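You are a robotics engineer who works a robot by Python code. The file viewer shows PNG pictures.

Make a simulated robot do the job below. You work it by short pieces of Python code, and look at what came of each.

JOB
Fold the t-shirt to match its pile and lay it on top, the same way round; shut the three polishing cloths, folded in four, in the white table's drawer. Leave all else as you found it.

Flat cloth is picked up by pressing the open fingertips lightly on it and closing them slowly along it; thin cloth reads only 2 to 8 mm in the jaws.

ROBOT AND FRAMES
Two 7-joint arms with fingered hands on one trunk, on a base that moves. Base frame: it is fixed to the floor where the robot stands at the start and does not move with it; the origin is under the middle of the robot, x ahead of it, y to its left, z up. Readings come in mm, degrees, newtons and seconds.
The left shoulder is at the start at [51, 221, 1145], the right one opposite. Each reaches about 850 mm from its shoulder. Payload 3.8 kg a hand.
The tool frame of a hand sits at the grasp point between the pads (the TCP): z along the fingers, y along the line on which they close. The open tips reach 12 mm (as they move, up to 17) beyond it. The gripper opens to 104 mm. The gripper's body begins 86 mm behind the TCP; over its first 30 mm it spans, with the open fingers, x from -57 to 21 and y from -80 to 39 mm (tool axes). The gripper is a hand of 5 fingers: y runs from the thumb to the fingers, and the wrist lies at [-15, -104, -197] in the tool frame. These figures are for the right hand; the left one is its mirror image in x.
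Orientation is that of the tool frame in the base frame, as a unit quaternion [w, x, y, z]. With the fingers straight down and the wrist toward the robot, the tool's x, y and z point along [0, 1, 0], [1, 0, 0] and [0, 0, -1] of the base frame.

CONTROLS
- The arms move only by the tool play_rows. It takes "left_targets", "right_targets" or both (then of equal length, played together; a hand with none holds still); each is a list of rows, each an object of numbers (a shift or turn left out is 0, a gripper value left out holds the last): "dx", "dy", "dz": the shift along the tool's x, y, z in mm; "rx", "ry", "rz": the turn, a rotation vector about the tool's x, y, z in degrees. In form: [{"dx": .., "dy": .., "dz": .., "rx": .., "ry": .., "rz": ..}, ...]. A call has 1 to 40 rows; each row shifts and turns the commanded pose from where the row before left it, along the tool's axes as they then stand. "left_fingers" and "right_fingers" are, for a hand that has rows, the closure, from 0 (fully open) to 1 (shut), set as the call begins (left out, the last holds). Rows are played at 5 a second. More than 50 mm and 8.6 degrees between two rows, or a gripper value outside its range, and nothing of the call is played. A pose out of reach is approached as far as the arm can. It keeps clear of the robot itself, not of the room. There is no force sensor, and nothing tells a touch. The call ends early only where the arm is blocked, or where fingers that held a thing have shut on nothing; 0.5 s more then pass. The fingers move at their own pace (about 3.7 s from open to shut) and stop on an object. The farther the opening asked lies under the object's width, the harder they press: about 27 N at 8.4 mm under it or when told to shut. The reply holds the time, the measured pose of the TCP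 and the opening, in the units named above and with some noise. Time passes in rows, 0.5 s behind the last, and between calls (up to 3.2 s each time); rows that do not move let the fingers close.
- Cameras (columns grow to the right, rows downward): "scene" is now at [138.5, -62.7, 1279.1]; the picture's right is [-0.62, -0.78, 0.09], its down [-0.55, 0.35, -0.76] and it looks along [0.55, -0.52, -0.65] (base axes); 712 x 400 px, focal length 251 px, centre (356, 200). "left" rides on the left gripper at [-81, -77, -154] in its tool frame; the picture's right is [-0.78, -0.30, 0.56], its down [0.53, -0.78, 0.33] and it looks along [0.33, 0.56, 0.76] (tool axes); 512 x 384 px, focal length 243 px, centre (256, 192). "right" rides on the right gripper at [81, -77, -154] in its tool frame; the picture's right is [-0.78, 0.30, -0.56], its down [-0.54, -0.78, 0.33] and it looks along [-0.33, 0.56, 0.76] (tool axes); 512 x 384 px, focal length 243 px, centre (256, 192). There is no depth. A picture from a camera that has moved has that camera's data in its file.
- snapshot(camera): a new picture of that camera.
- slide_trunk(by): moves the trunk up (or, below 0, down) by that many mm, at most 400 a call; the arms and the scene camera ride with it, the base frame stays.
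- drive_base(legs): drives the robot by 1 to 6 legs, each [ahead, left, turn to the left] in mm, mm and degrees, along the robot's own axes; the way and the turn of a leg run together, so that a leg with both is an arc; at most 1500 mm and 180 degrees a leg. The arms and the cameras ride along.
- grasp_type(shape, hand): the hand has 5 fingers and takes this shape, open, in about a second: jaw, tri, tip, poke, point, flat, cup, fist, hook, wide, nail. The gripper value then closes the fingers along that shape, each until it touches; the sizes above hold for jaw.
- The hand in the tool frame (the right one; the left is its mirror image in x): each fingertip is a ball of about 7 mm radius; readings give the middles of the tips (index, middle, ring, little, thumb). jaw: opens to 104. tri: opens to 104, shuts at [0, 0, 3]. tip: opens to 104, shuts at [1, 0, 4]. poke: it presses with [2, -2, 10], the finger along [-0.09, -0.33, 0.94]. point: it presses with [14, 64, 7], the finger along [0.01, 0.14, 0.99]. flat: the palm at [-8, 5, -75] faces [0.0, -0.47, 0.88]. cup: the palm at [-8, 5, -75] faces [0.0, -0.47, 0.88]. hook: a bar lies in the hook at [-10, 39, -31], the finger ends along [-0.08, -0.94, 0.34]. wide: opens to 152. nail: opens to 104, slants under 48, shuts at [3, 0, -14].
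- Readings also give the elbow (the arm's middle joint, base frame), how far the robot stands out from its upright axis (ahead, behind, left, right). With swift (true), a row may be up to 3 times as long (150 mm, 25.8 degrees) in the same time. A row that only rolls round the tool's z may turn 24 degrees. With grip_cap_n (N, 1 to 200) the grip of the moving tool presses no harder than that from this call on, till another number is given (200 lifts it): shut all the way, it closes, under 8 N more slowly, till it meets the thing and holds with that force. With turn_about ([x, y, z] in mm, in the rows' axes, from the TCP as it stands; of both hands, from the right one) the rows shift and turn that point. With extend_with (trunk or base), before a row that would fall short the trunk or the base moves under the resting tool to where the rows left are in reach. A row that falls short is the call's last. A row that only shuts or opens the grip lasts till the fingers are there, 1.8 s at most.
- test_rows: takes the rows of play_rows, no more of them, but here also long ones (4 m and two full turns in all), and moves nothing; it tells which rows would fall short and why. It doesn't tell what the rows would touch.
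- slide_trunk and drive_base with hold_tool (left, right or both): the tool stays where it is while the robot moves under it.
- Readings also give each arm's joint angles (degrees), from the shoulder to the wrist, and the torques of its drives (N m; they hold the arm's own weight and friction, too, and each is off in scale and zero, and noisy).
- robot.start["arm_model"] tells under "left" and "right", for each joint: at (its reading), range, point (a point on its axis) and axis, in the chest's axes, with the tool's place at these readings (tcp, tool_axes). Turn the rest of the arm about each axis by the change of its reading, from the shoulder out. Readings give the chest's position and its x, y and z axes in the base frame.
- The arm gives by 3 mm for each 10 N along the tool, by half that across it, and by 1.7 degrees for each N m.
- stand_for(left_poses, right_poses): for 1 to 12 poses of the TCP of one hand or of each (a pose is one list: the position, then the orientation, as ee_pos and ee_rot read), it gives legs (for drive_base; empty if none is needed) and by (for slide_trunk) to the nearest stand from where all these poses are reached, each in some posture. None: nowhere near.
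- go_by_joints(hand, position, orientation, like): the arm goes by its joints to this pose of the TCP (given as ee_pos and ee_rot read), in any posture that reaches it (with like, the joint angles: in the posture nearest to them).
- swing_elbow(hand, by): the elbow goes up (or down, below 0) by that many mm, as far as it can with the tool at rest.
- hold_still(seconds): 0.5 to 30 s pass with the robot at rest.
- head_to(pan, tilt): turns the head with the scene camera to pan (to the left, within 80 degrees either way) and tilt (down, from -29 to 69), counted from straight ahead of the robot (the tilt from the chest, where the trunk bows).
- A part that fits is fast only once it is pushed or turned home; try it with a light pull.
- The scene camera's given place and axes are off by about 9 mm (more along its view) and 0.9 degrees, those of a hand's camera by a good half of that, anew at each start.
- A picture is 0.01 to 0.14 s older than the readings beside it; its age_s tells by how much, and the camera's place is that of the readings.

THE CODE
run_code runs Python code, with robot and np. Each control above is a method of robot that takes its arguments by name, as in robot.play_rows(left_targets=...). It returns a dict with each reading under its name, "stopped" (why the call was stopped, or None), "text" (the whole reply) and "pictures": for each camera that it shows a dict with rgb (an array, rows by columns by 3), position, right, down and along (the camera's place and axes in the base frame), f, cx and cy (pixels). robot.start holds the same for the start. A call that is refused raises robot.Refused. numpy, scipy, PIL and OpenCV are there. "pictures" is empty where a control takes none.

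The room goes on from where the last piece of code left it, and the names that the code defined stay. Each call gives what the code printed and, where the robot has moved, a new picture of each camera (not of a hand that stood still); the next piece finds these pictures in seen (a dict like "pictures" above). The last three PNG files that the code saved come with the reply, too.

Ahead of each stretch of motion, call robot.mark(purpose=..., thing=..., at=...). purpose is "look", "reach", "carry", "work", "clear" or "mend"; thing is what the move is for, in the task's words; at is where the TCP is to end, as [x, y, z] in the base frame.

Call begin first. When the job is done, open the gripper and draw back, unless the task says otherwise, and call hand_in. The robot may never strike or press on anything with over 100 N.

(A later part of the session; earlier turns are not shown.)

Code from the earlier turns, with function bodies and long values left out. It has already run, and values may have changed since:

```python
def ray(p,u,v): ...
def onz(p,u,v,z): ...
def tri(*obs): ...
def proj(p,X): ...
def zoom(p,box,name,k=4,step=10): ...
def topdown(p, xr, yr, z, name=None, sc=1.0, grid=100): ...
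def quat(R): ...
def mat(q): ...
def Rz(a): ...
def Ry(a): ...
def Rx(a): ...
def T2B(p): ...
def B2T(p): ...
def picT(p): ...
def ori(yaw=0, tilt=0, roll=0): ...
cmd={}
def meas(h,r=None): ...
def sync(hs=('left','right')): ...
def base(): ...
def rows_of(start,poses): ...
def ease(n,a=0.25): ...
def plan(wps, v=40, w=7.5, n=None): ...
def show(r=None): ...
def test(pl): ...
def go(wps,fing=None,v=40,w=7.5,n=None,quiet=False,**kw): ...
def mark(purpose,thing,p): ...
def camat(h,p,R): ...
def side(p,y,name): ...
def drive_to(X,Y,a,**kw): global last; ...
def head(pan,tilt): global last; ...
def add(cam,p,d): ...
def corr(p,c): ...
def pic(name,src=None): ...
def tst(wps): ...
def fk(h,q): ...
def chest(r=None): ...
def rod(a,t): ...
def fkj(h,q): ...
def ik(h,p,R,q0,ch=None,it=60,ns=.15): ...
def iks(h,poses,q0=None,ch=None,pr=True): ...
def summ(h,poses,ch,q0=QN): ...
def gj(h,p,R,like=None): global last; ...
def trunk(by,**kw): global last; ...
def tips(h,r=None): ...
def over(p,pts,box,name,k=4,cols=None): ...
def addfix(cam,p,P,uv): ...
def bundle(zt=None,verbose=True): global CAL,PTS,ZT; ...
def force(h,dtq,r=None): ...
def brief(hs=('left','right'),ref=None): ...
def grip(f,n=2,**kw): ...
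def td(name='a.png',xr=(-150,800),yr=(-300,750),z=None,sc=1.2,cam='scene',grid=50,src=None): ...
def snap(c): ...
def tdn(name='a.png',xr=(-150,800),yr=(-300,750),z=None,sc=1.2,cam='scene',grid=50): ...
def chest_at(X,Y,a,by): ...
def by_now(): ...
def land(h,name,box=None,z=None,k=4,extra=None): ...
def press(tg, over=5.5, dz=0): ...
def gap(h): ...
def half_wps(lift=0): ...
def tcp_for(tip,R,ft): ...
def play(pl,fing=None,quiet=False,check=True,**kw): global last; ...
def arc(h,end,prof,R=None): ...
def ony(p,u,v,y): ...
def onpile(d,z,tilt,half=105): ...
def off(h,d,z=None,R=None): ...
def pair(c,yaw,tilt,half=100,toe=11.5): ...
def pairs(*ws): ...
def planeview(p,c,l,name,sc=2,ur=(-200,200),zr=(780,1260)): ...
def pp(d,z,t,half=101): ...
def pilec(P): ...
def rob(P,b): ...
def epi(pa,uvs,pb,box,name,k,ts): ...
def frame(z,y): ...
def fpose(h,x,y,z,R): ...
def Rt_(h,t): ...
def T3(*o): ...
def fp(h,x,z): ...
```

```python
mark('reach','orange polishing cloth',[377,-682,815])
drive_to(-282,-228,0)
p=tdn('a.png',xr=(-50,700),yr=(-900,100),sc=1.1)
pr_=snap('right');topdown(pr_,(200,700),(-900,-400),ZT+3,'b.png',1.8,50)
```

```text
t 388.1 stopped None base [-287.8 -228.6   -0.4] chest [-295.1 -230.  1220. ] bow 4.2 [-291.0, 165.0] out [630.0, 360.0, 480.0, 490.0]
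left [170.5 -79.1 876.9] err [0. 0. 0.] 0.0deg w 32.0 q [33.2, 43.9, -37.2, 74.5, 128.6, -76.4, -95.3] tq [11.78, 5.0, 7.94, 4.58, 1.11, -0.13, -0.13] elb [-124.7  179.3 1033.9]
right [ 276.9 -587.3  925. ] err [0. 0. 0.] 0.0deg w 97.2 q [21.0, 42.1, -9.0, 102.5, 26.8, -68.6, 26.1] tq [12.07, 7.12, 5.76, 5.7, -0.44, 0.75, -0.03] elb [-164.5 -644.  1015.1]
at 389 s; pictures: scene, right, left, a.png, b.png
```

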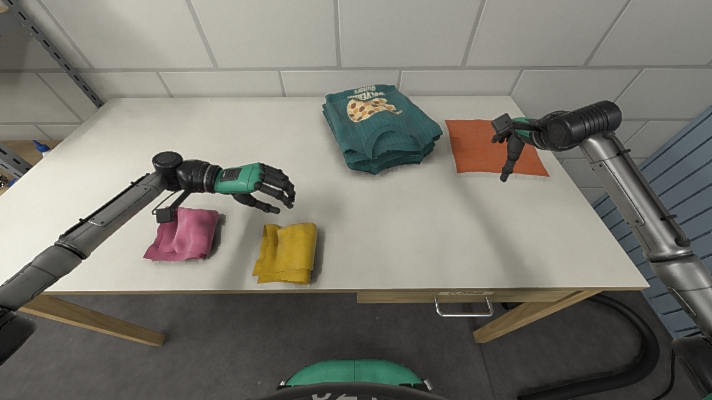

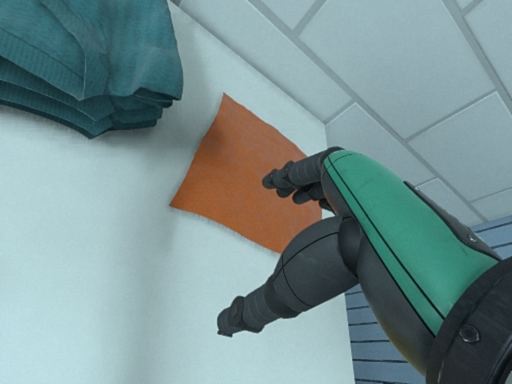

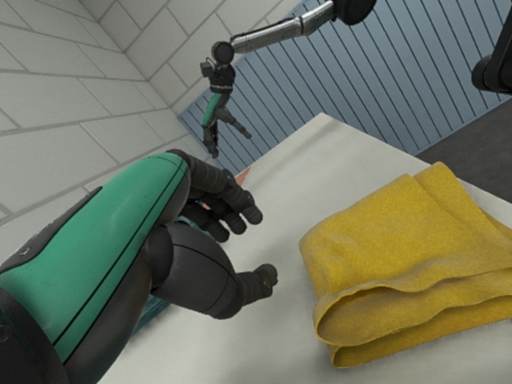

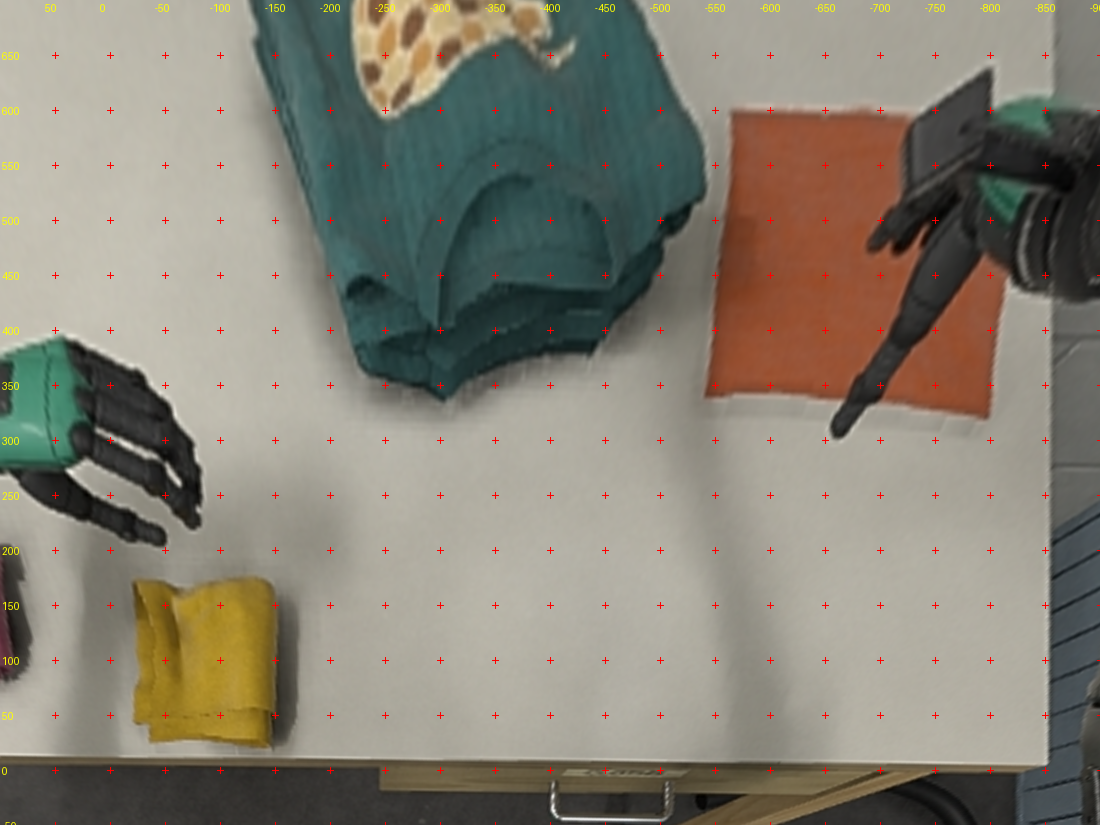

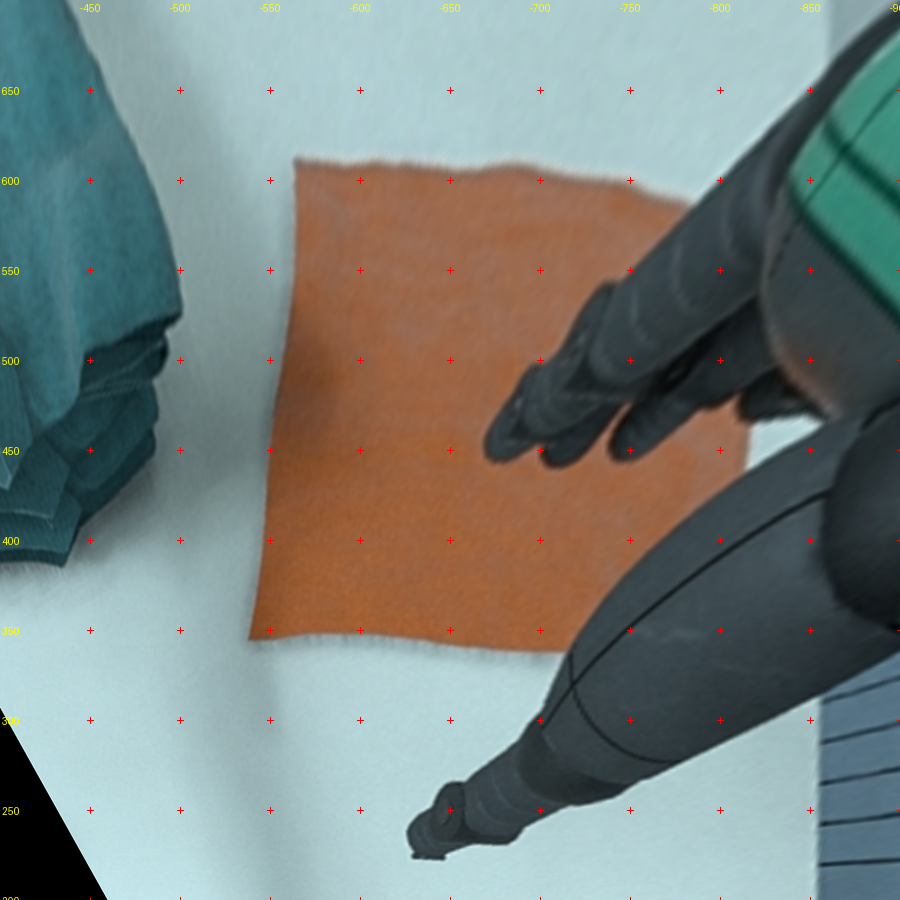

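```python
W={'right':[([350,-660,890],ori(-18,2)),([382,-678,845],ori(-20,0))],'left':[([200,-40,915],ori(-52,18)),([235,-10,925],ori(-14,3))]}
PR=[([382,-678,810],ori(-20,0)),([230,-668,810],ori(-17.5,0)),([76,-625,810],ori(-15.5,0))]
_=iks('right',[(np.array(p,float),R) for p,R in W['right']+PR])
test(plan({'right':W['right']+PR}))
go(W,v=24,fing={'right':0.6},quiet=True);brief(['right'])
land('right','b.png')
```

```text
r [ 350. -660.  890.] q [ 42.  37. -18.  68.  28. -63.  20.] err 0 margin 52 elb [ -87. -621. 1048.] wr [ 239. -640. 1084.]
r [ 382. -678.  845.] q [ 54.  30. -23.  43.  28. -53.  14.] err 0 margin 41 elb [ -42. -590. 1072.] wr [ 279. -656. 1042.]
r [ 382. -678.  810.] q [ 55.  28. -24.  34.  29. -46.  12.] err 0 margin 32 elb [ -34. -578. 1074.] wr [ 279. -656. 1007.]
r [ 230. -668.  810.] q [ 13.  53. -15.  90.  34. -55.  33.] err 0 margin 54 elb [-200. -680. 1042.] wr [ 126. -651. 1007.]
r [  76. -625.  810.] q [-34.  50.  15. 123.  26. -54.  40.] err 0 margin 21 elb [-347. -679. 1057.] wr [ -29. -612. 1007.]
['every row is in reach']
r [ 382.4 -678.7  844.3] err [ 0.4 -0.7 -0.7] w 41.1 tq [17.89, 4.65, 2.91, 6.48, -0.23, 0.7, -0.01] tipz [4.1, 3.6, -0.3, -12.1, 3.0]
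at 396 s; pictures: scene, right, left, b.png
```

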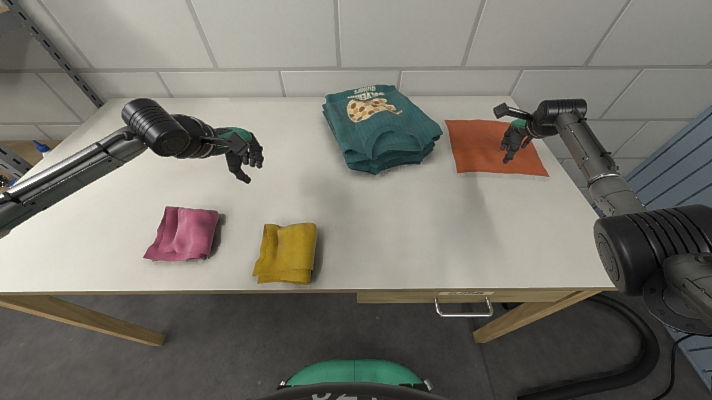

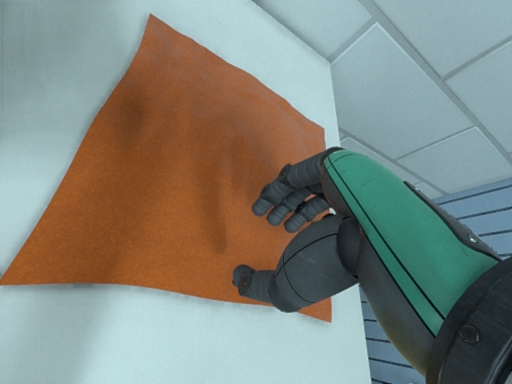

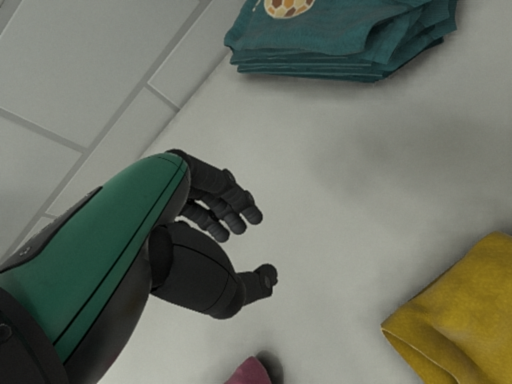

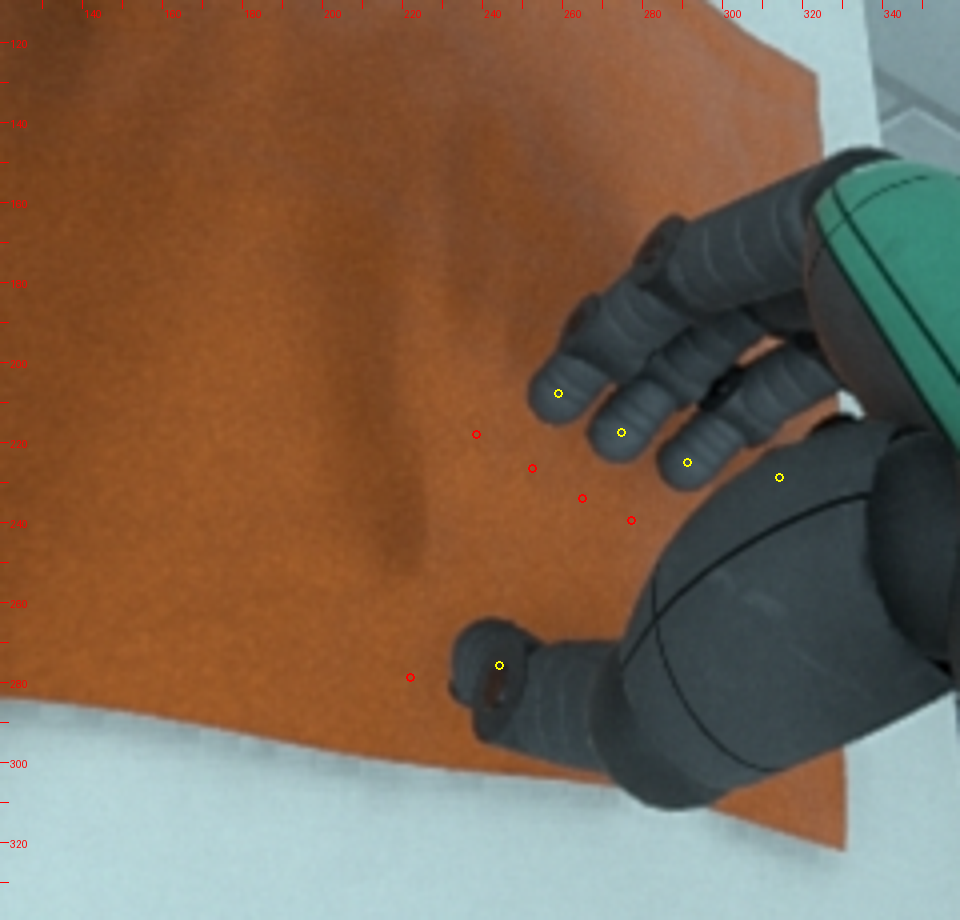

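```python
press({'right':(381,-677,ori(-20,0.5))},over=6,dz=0)
z=cmd['right'][0][2];print(z)
mark('carry','orange polishing cloth',[76,-630,z])
go({'right':[([230,-667,z],ori(-17.5,0.5)),([78,-632,z-1],ori(-15.3,0.5))]},v=30)
p=tdn('a.png',xr=(-50,500),yr=(-900,-100),sc=1.4)
pr_=snap('right');topdown(pr_,(0,400),(-850,-400),ZT+3,'b.png',2,50)
```

```text
pressed by {'right': np.float64(7.1)} {'right': np.float64(816.6)}
810.2
t 400.5 stopped None base [-287.9 -228.5   -0.4] chest [-295.4 -229.2 1220.4] bow 4.2 [-291.0, 165.0] out [580.0, 360.0, 540.0, 510.0]
left [234.8 -10.9 924.2] err [-0.2 -0.9 -0.8] 0.2deg w 32.0 q [42.5, 59.4, -46.7, 111.9, 46.3, -60.1, 32.8] tq [11.72, 4.03, 9.08, 3.47, -0.45, 0.66, -0.13] elb [-133.6  230.8 1099. ]
right [  81.4 -633.4  816.4] err [ 3.4 -1.4  7.2] 0.2deg w 41.5 q [-31.7, 45.2, 17.4, 122.4, 27.0, -55.8, 33.1] tq [-2.68, 4.56, 0.74, 1.13, 0.12, -0.86, -0.24] elb [-350.4 -664.6 1039. ]
at 400 s; pictures: scene, right, a.png, b.png
```

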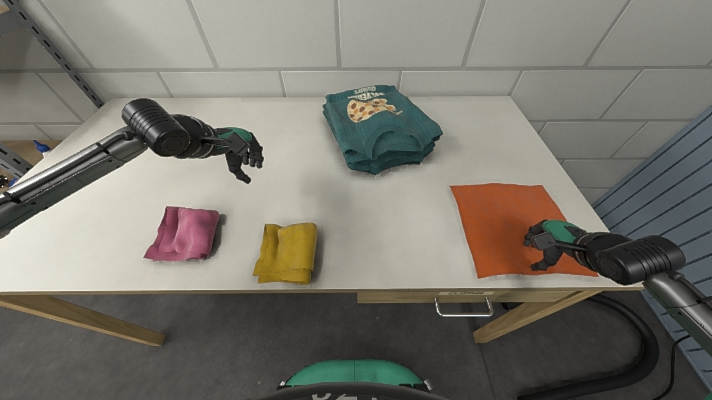

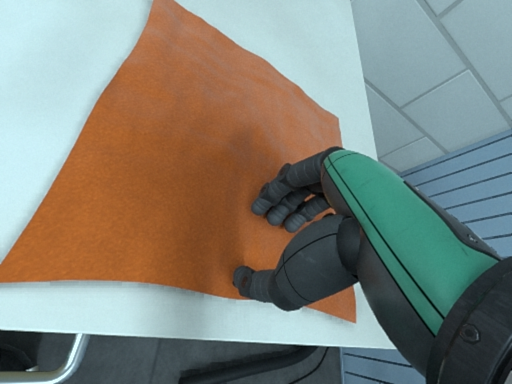

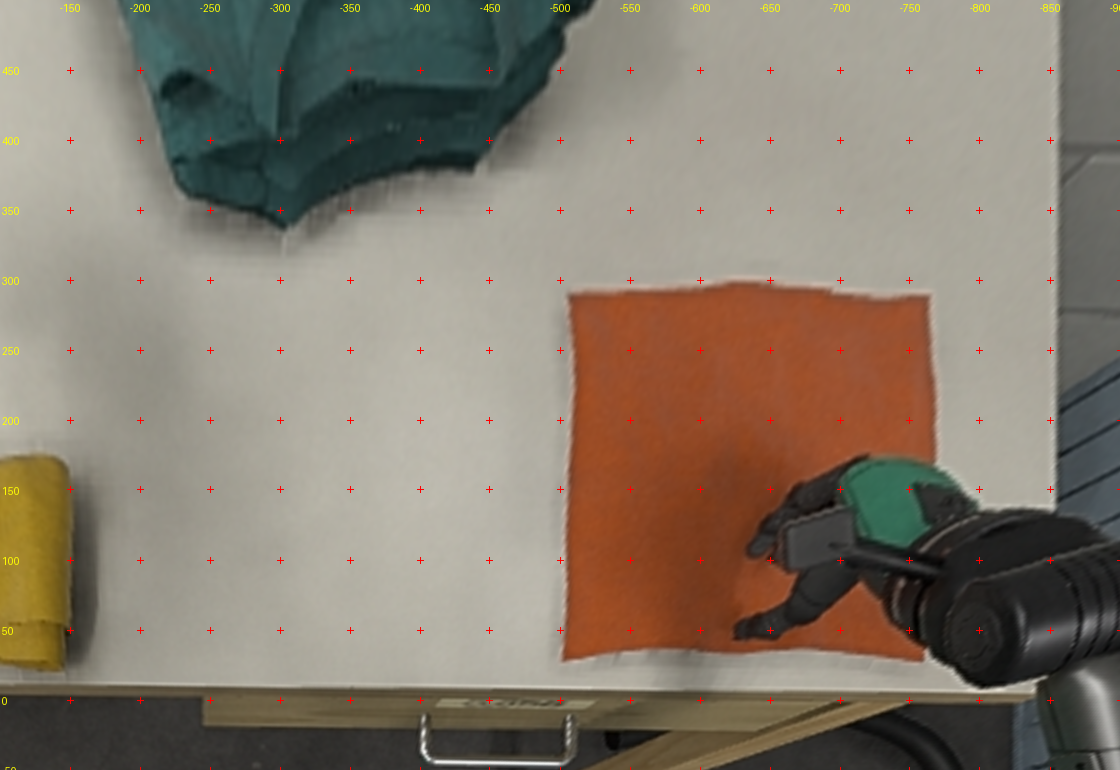

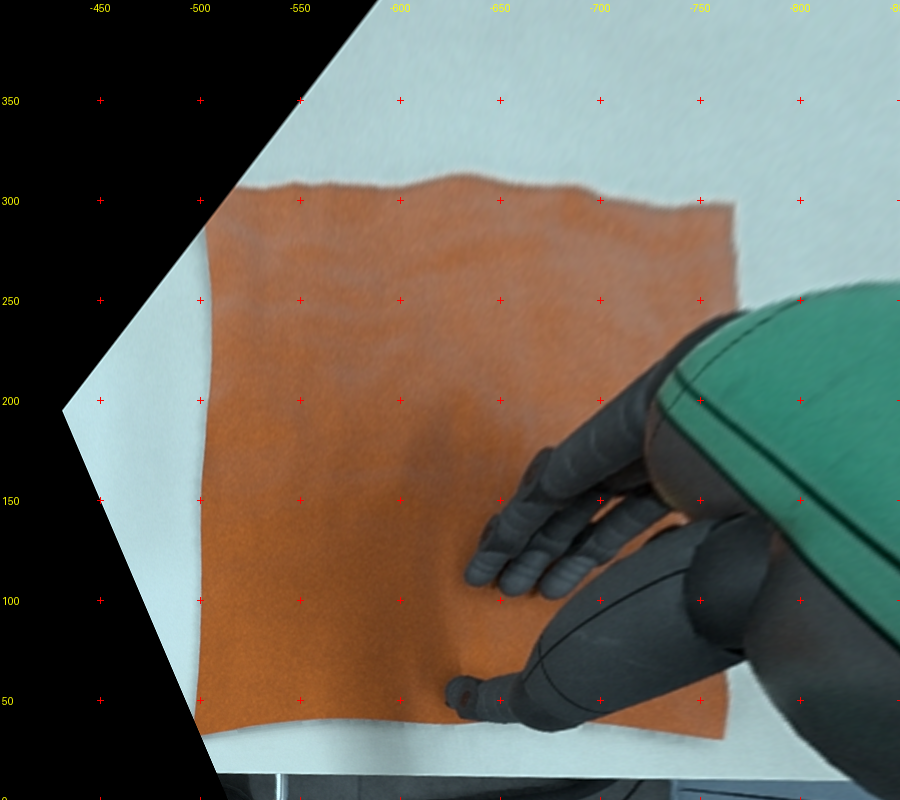

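```python
mark('reach','orange polishing cloth',[160,-532,815])
go({'right':[([82,-632,836],ori(-15,0.5)),([150,-600,870],ori(-7,1)),([232,-567,868],ori(0.5,1.2))]},v=20,fing={'right':0.0},quiet=True)
drive_to(-362,-193,0)
go({'right':[([160,-532,845],ori(0.6,1.2))]},v=14,quiet=True)
land('right','b.png',box=(100,100,400,384),k=3)
PR=[([160,-532,810],ori(0.6,1.2)),([158,-222,810],ori(0,1.2))]
_=iks('right',[(np.array(p,float),R) for p,R in PR]);test(plan({'right':PR}))
```

```text
t 405.1 stopped None base [-359.1 -194.6    0.3] chest [-368.1 -196.1 1219.8] bow 4.2 [-291.0, 165.0] out [590.0, 360.0, 540.0, 510.0]
left [159.6  26.9 924.4] err [0. 0. 0.] 0.0deg w 32.0 q [42.5, 59.5, -46.7, 112.0, 46.4, -60.2, 32.8] tq [11.92, 4.43, 8.85, 3.34, -0.39, 0.6, -0.2] elb [-210.7  266.9 1098.9]
right [ 160.9 -529.1  866.9] err [0. 0. 0.] 0.0deg w 104.0 q [14.4, 49.3, -13.2, 103.9, 38.1, -62.6, 20.6] tq [10.47, 7.91, 6.54, 4.96, -0.24, 0.73, -0.05] elb [-264.2 -633.1 1030. ]
r [ 160. -532.  810.] q [ 13.  48. -18.  97.  35. -55.  21.] err 0 margin 47 elb [-268. -626. 1020.] wr [  52. -548. 1005.]
r [ 158. -222.  810.] q [ 32.  15. -48.  93.   2. -75.  50.] err 0 margin 38 elb [-178. -472.  971.] wr [  49. -237. 1005.]
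['every row is in reach']
at 406 s; pictures: scene, right, left, b.png
```

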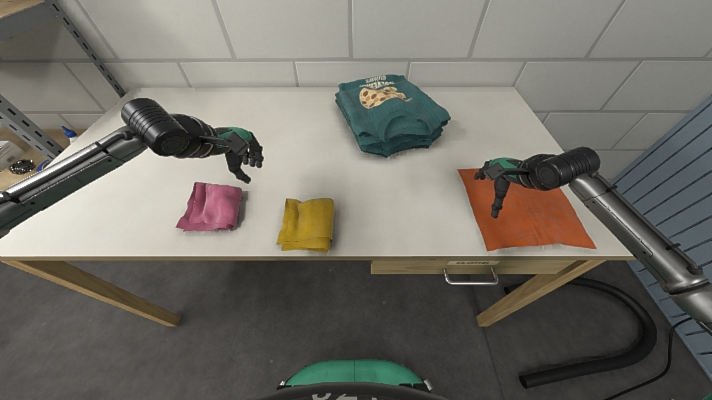

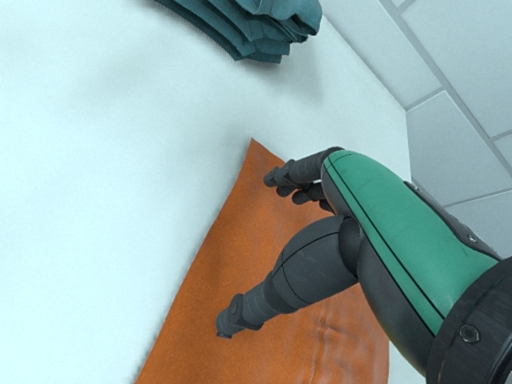

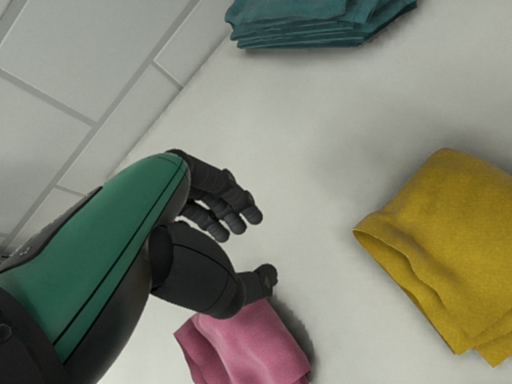

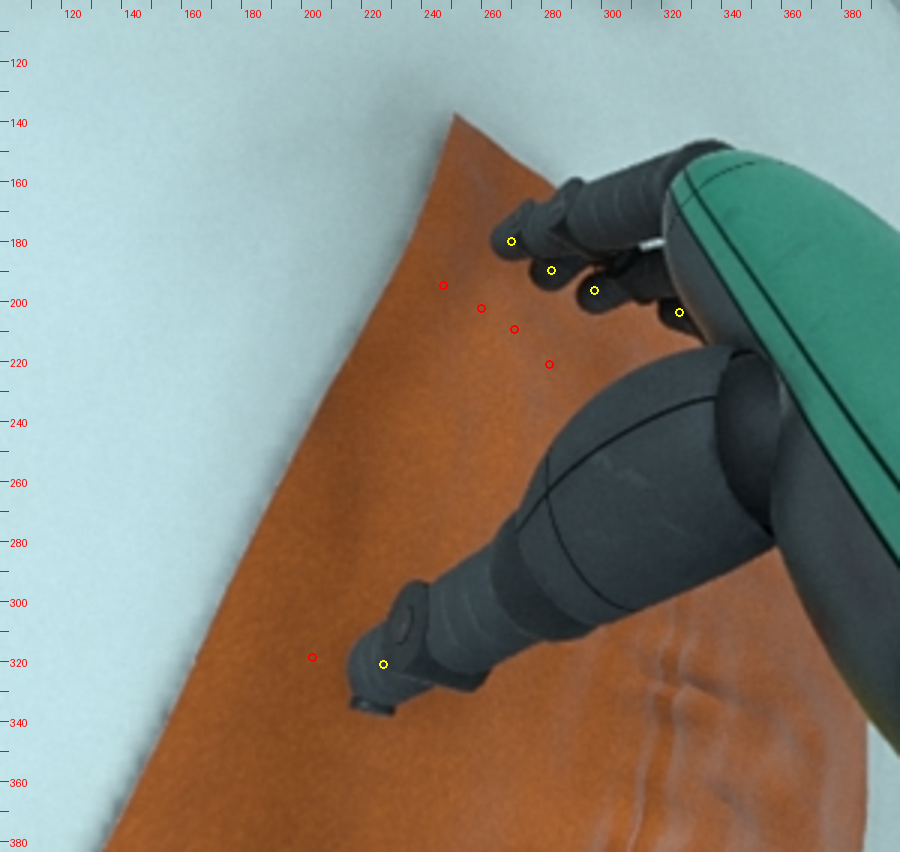

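```python
press({'right':(160,-532,ori(0.6,1.2))},over=6,dz=0)
z=cmd['right'][0][2];print(z)
mark('carry','orange polishing cloth',[158,-242,z])
go({'right':[([158,-242,z-2],ori(1.0,1.2))]},v=34,quiet=True);brief(['right'])
mark('reach','orange polishing cloth',[262,-445,815])
go({'right':[([159,-243,838],ori(1,1.2))]},v=14,quiet=True)
W={'right':[([190,-330,872],ori(6,0)),([240,-440,868],ori(12,0))],'left':[([205,-90,915],ori(-13,2)),([240,-228,872],ori(-12,0))]}
go(W,v=26,fing={'right':0.71,'left':0.71},quiet=True);brief(['left','right'])
p=tdn('a.png',xr=(-50,400),yr=(-550,-100),sc=2)
pr_=snap('right');topdown(pr_,(0,400),(-550,-150),ZT+3,'b.png',2,50)
pl_=snap('left');topdown(pl_,(0,400),(-550,-150),ZT+3,'c.png',2,50)
```

```text
pressed by {'right': np.float64(5.1)} {'right': np.float64(814.6)}
808.7
r [ 158.7 -243.   812.3] err [ 0.7 -1.   5.6] w 93.8 tq [7.2, -1.57, 1.03, 3.98, 0.36, 0.21, 0.02] tipz [3.0, 4.2, -0.1, -19.2, -0.1] 
l [ 240.5 -227.9  872.5] err [0.5 0.1 0.5] w 31.6 tq [15.94, -2.35, 6.72, 6.15, -0.48, 0.64, -0.14] tipz [4.0, 2.4, 1.9, -11.2, 2.9] 
r [ 239.6 -439.5  868.2] err [-0.4  0.5  0.2] w 30.3 tq [14.11, 4.18, 4.81, 6.64, -0.19, 0.72, 0.01] tipz [3.1, 4.2, 0.7, -11.6, 2.9]
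at 415 s; pictures: scene, right, left, a.png, b.png, c.png
```

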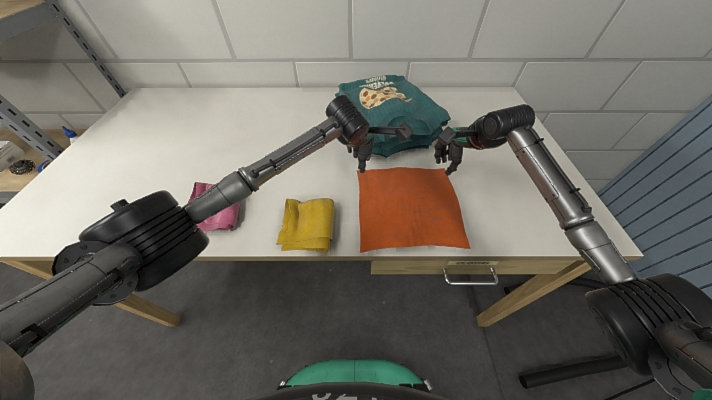

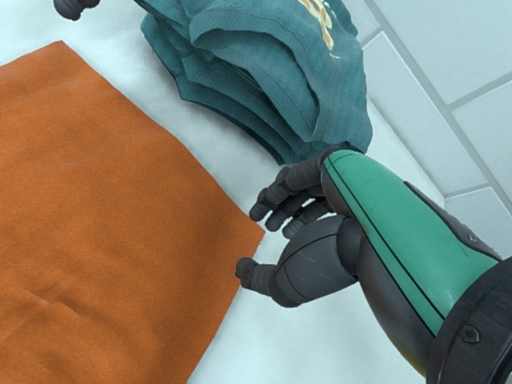

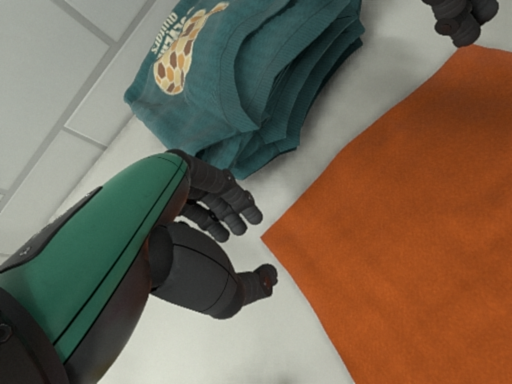

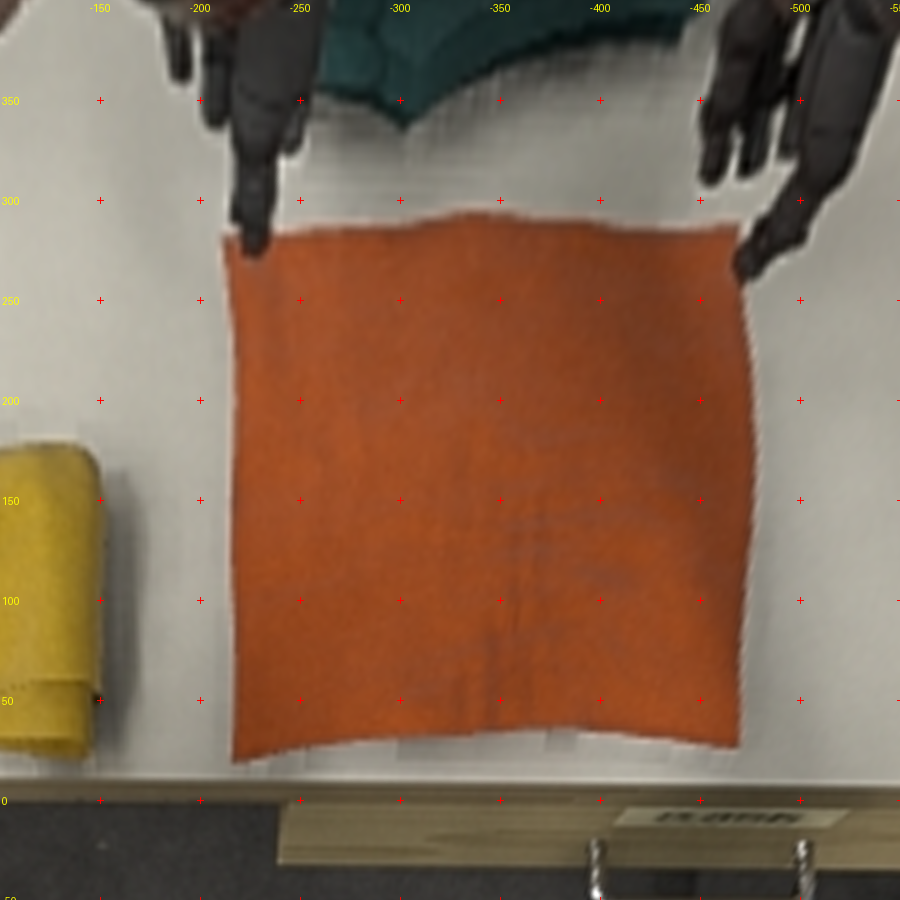

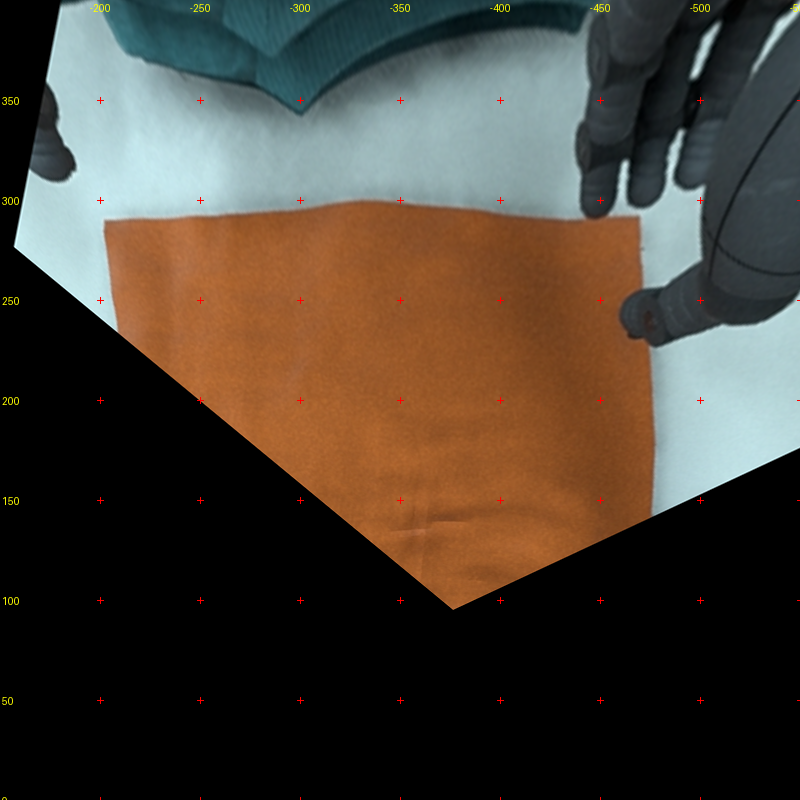

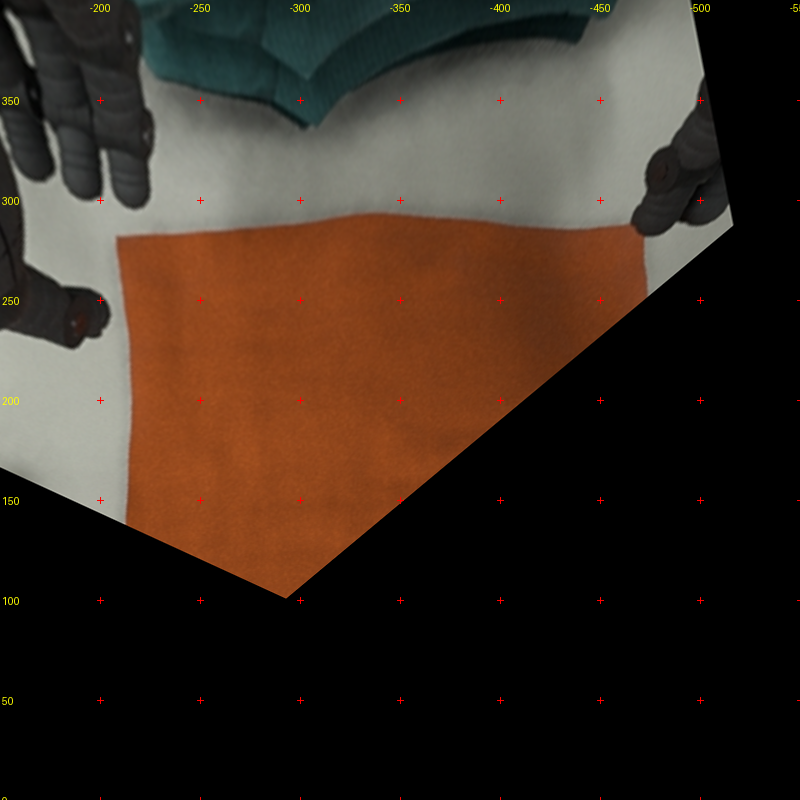

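```python
go({'left':[([252,-238,840],ori(-12,0))],'right':[([261,-441,843],ori(12,0))]},v=14,quiet=True)
land('left','b.png');land('right','c.png')
```

```text
at 417 s; pictures: scene, right, left, b.png, c.png
```

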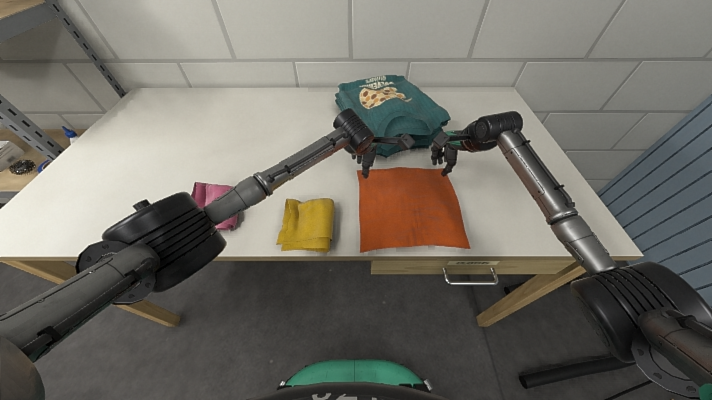

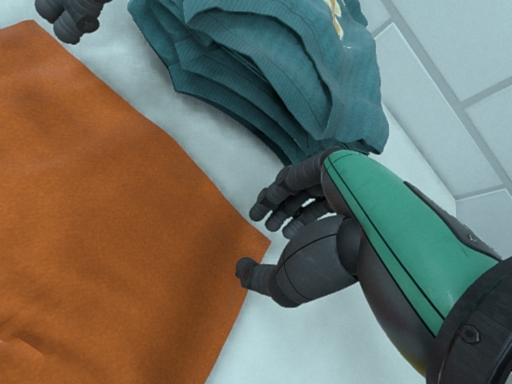

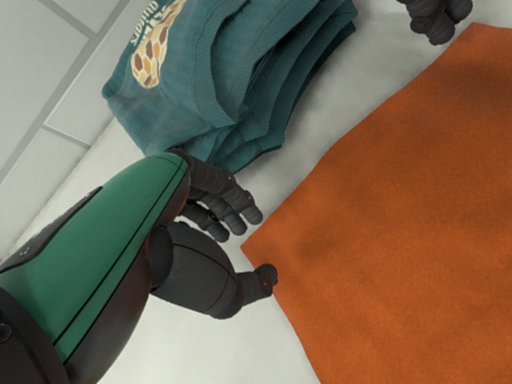

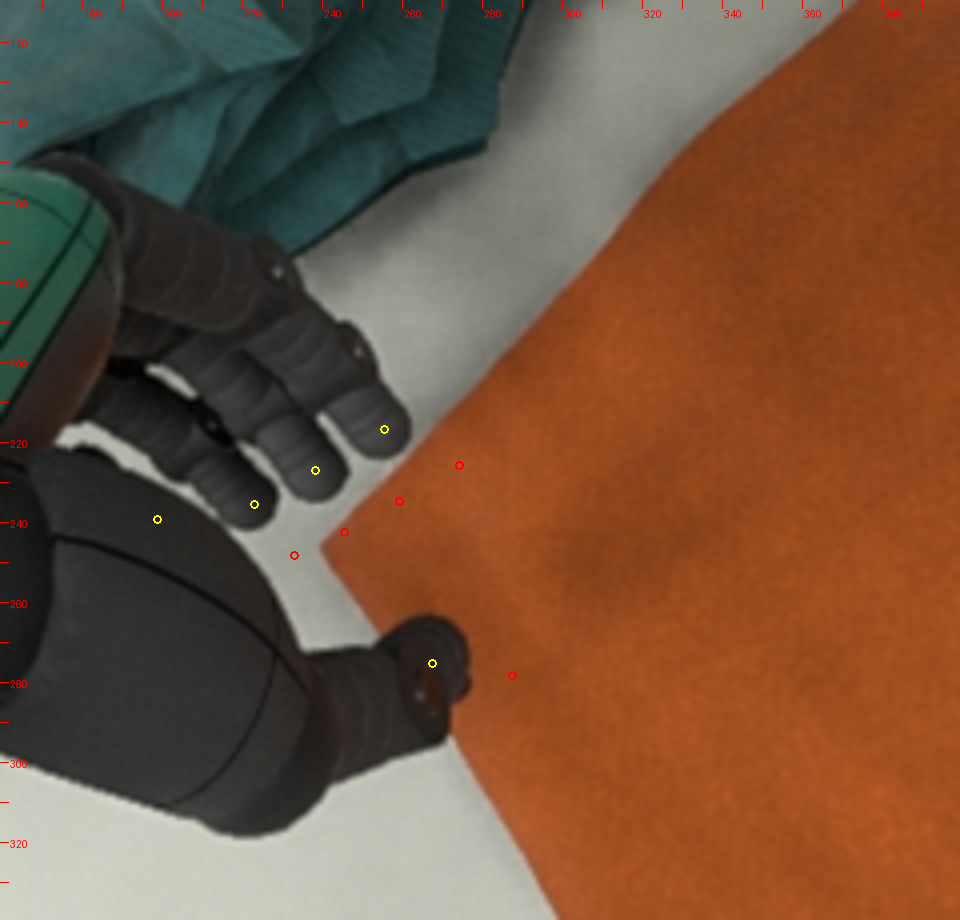

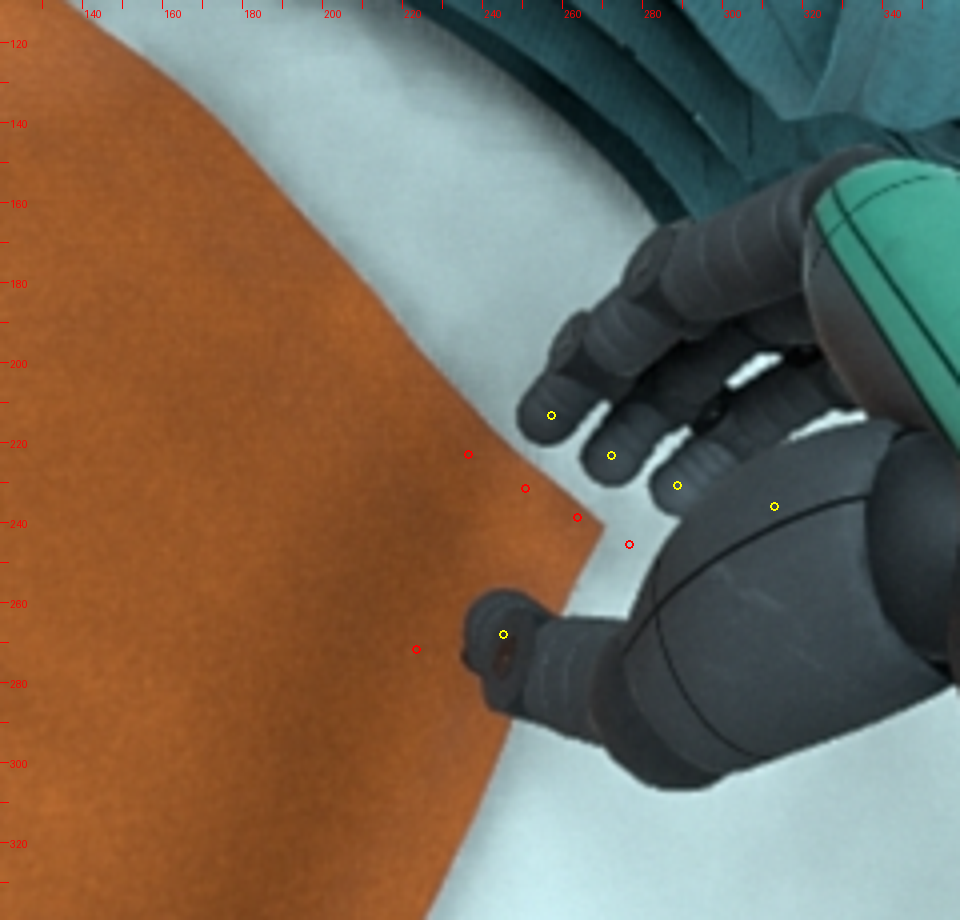

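```python
press({'left':(253,-238,ori(-12,0)),'right':(261,-441,ori(12,0))},over=5)
grip({'left':1.0,'right':1.0},n=9,grip_cap_n=10)
print(gap('left'),gap('right'));brief(['left','right'])
mark('work','orange polishing cloth',[76,-240,838])
W={'left':[([244,-238,836],Rt_('left',4)),([205,-238,870],Rt_('left',17)),([152,-238,884],Rt_('left',31))],
   'right':[([252,-441,839],Rt_('right',4)),([212,-442,873],Rt_('right',17)),([159,-442,887],Rt_('right',31))]}
go(W,v=20,quiet=True);brief(['left','right'])
p=tdn('a.png',xr=(-50,400),yr=(-570,-120),sc=2)
```

```text
pressed by {'left': np.float64(6.0), 'right': np.float64(5.6)} {'left': np.float64(812.5), 'right': np.float64(816.1)}
([14.8, 16.7], 13.0) ([15.7, 15.9], 13.0)
l [ 253.1 -239.7  813.3] err [ 0.1 -1.7  7.1] w 0.0 tq [11.21, -1.23, 3.33, 2.25, -0.15, -0.52, -0.23] tipz [4.4, 4.1, 0.7, -12.2, 4.7] 
r [ 260.6 -439.5  816.8] err [-0.4  1.5  6.8] w 0.0 tq [10.54, 4.26, 2.79, 3.09, -0.61, 0.09, -0.19] tipz [4.1, 4.3, -0.4, -12.0, 3.6] 
l [ 151.6 -239.   885.3] err [-0.4 -1.   1.3] w 0.0 tq [11.81, -1.36, 6.98, 5.12, -1.03, -0.36, -0.31] tipz [4.4, 4.1, 0.6, -12.2, 4.2] 
r [ 158.2 -440.2  888.3] err [-0.8  1.8  1.3] w 0.0 tq [7.32, 5.63, 5.78, 6.08, -0.8, 0.61, -0.15] tipz [3.4, 4.3, -0.4, -12.0, 3.8]
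at 424 s; pictures: scene, right, left, a.png
```

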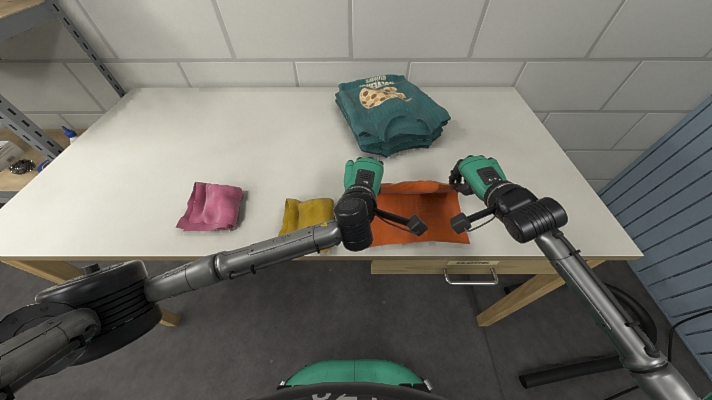

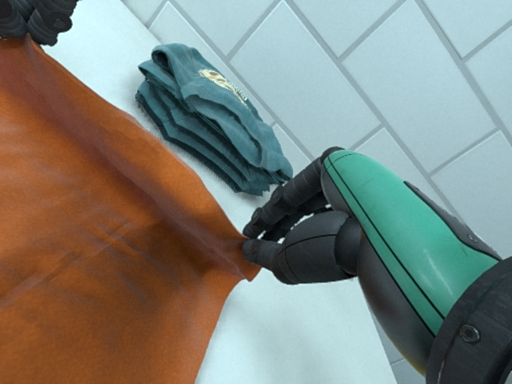

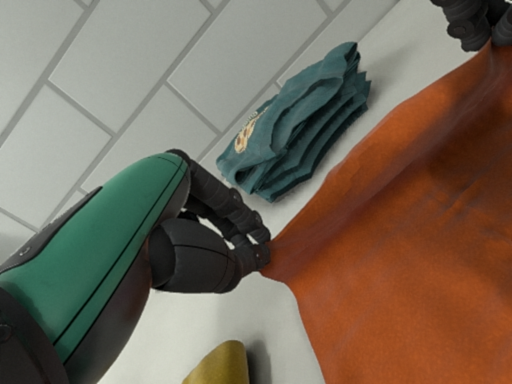

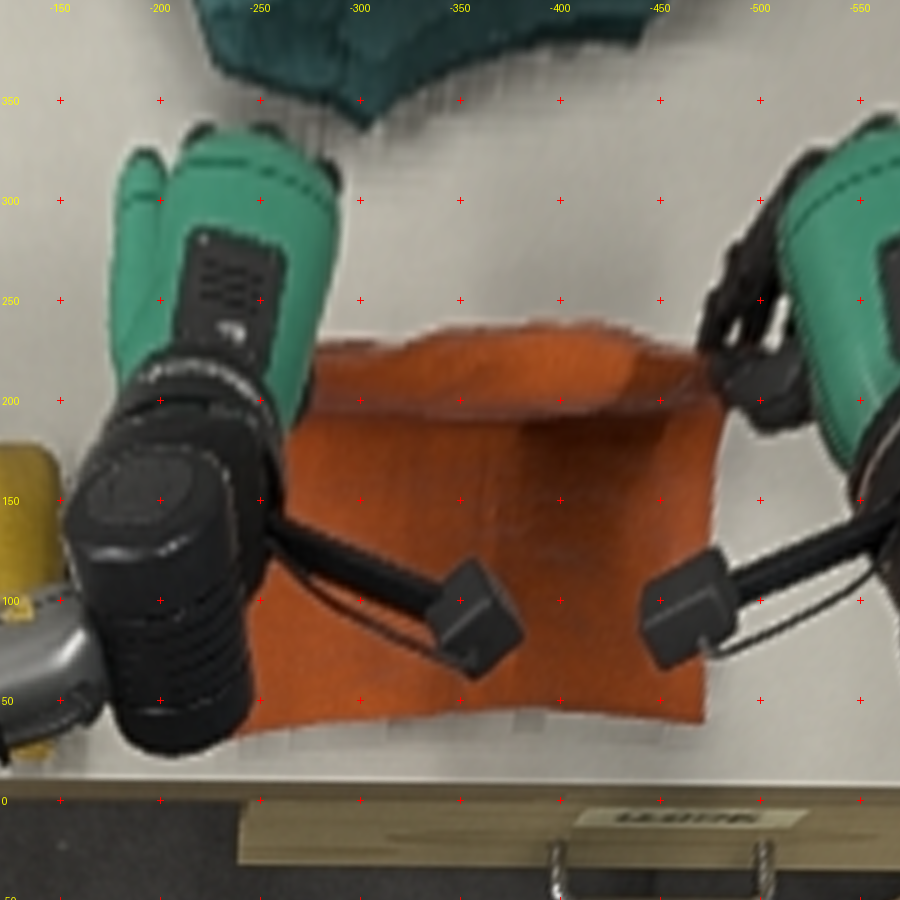

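```python
W={'left':[([112,-239,870],Rt_('left',44)),([81,-241,838],Rt_('left',54))],
   'right':[([121,-444,873],Rt_('right',44)),([91,-446,841],Rt_('right',54))]}
go(W,v=20,quiet=True);brief(['left','right'])
p=tdn('a.png',xr=(-50,400),yr=(-570,-120),sc=2)
```

```text
l [  80.  -242.2  838.9] err [-1.  -1.2  0.9] w 0.0 tq [8.0, -1.45, 5.58, 5.31, -1.17, -1.02, -0.24] tipz [4.4, 4.1, 0.6, -12.2, 4.2] 
r [  90.1 -444.4  842.3] err [-0.9  1.6  1.3] w 0.0 tq [2.69, 3.59, 3.58, 6.99, 0.04, 0.81, -0.14] tipz [3.4, 4.3, -0.4, -12.0, 3.8]
at 426 s; pictures: scene, right, left, a.png
```

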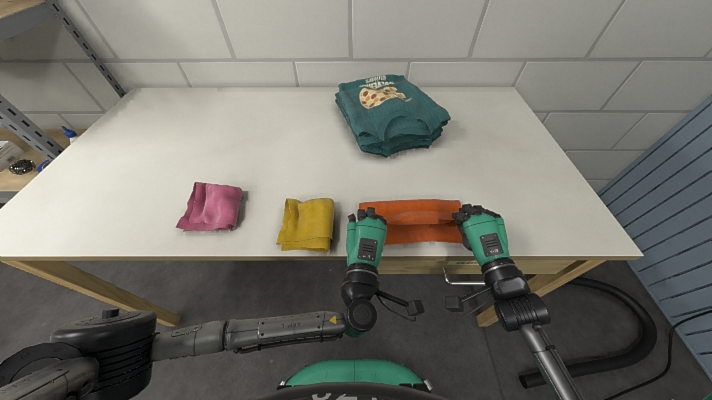

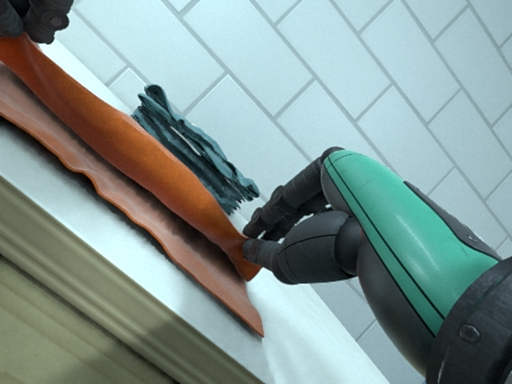

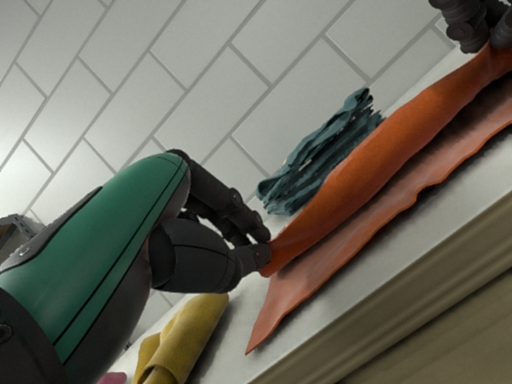

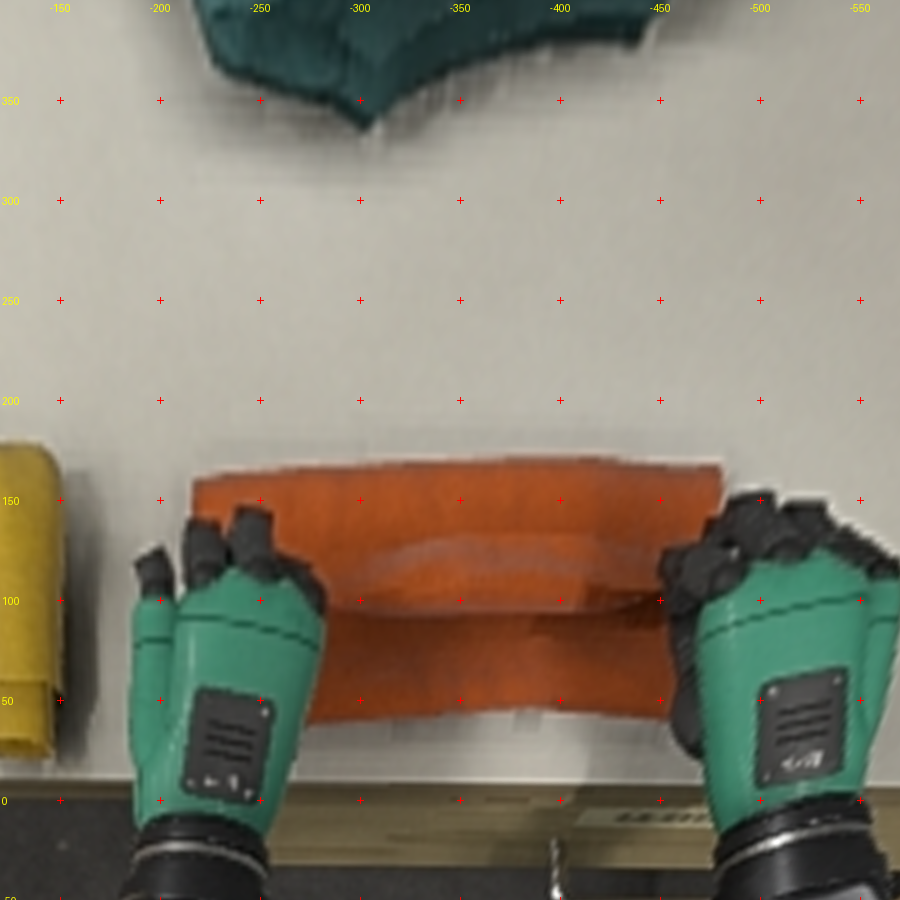

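```python
mark('clear','orange polishing cloth',[76,-241,842])
go({'left':[([76,-241,842],Rt_('left',53))],'right':[([86,-445,845],Rt_('right',53))]},n=4,fing={'left':0.72,'right':0.72},quiet=True)
p=tdn('a.png',xr=(-50,400),yr=(-570,-120),sc=2)
```

```text
at 427 s; pictures: scene, right, left, a.png
```

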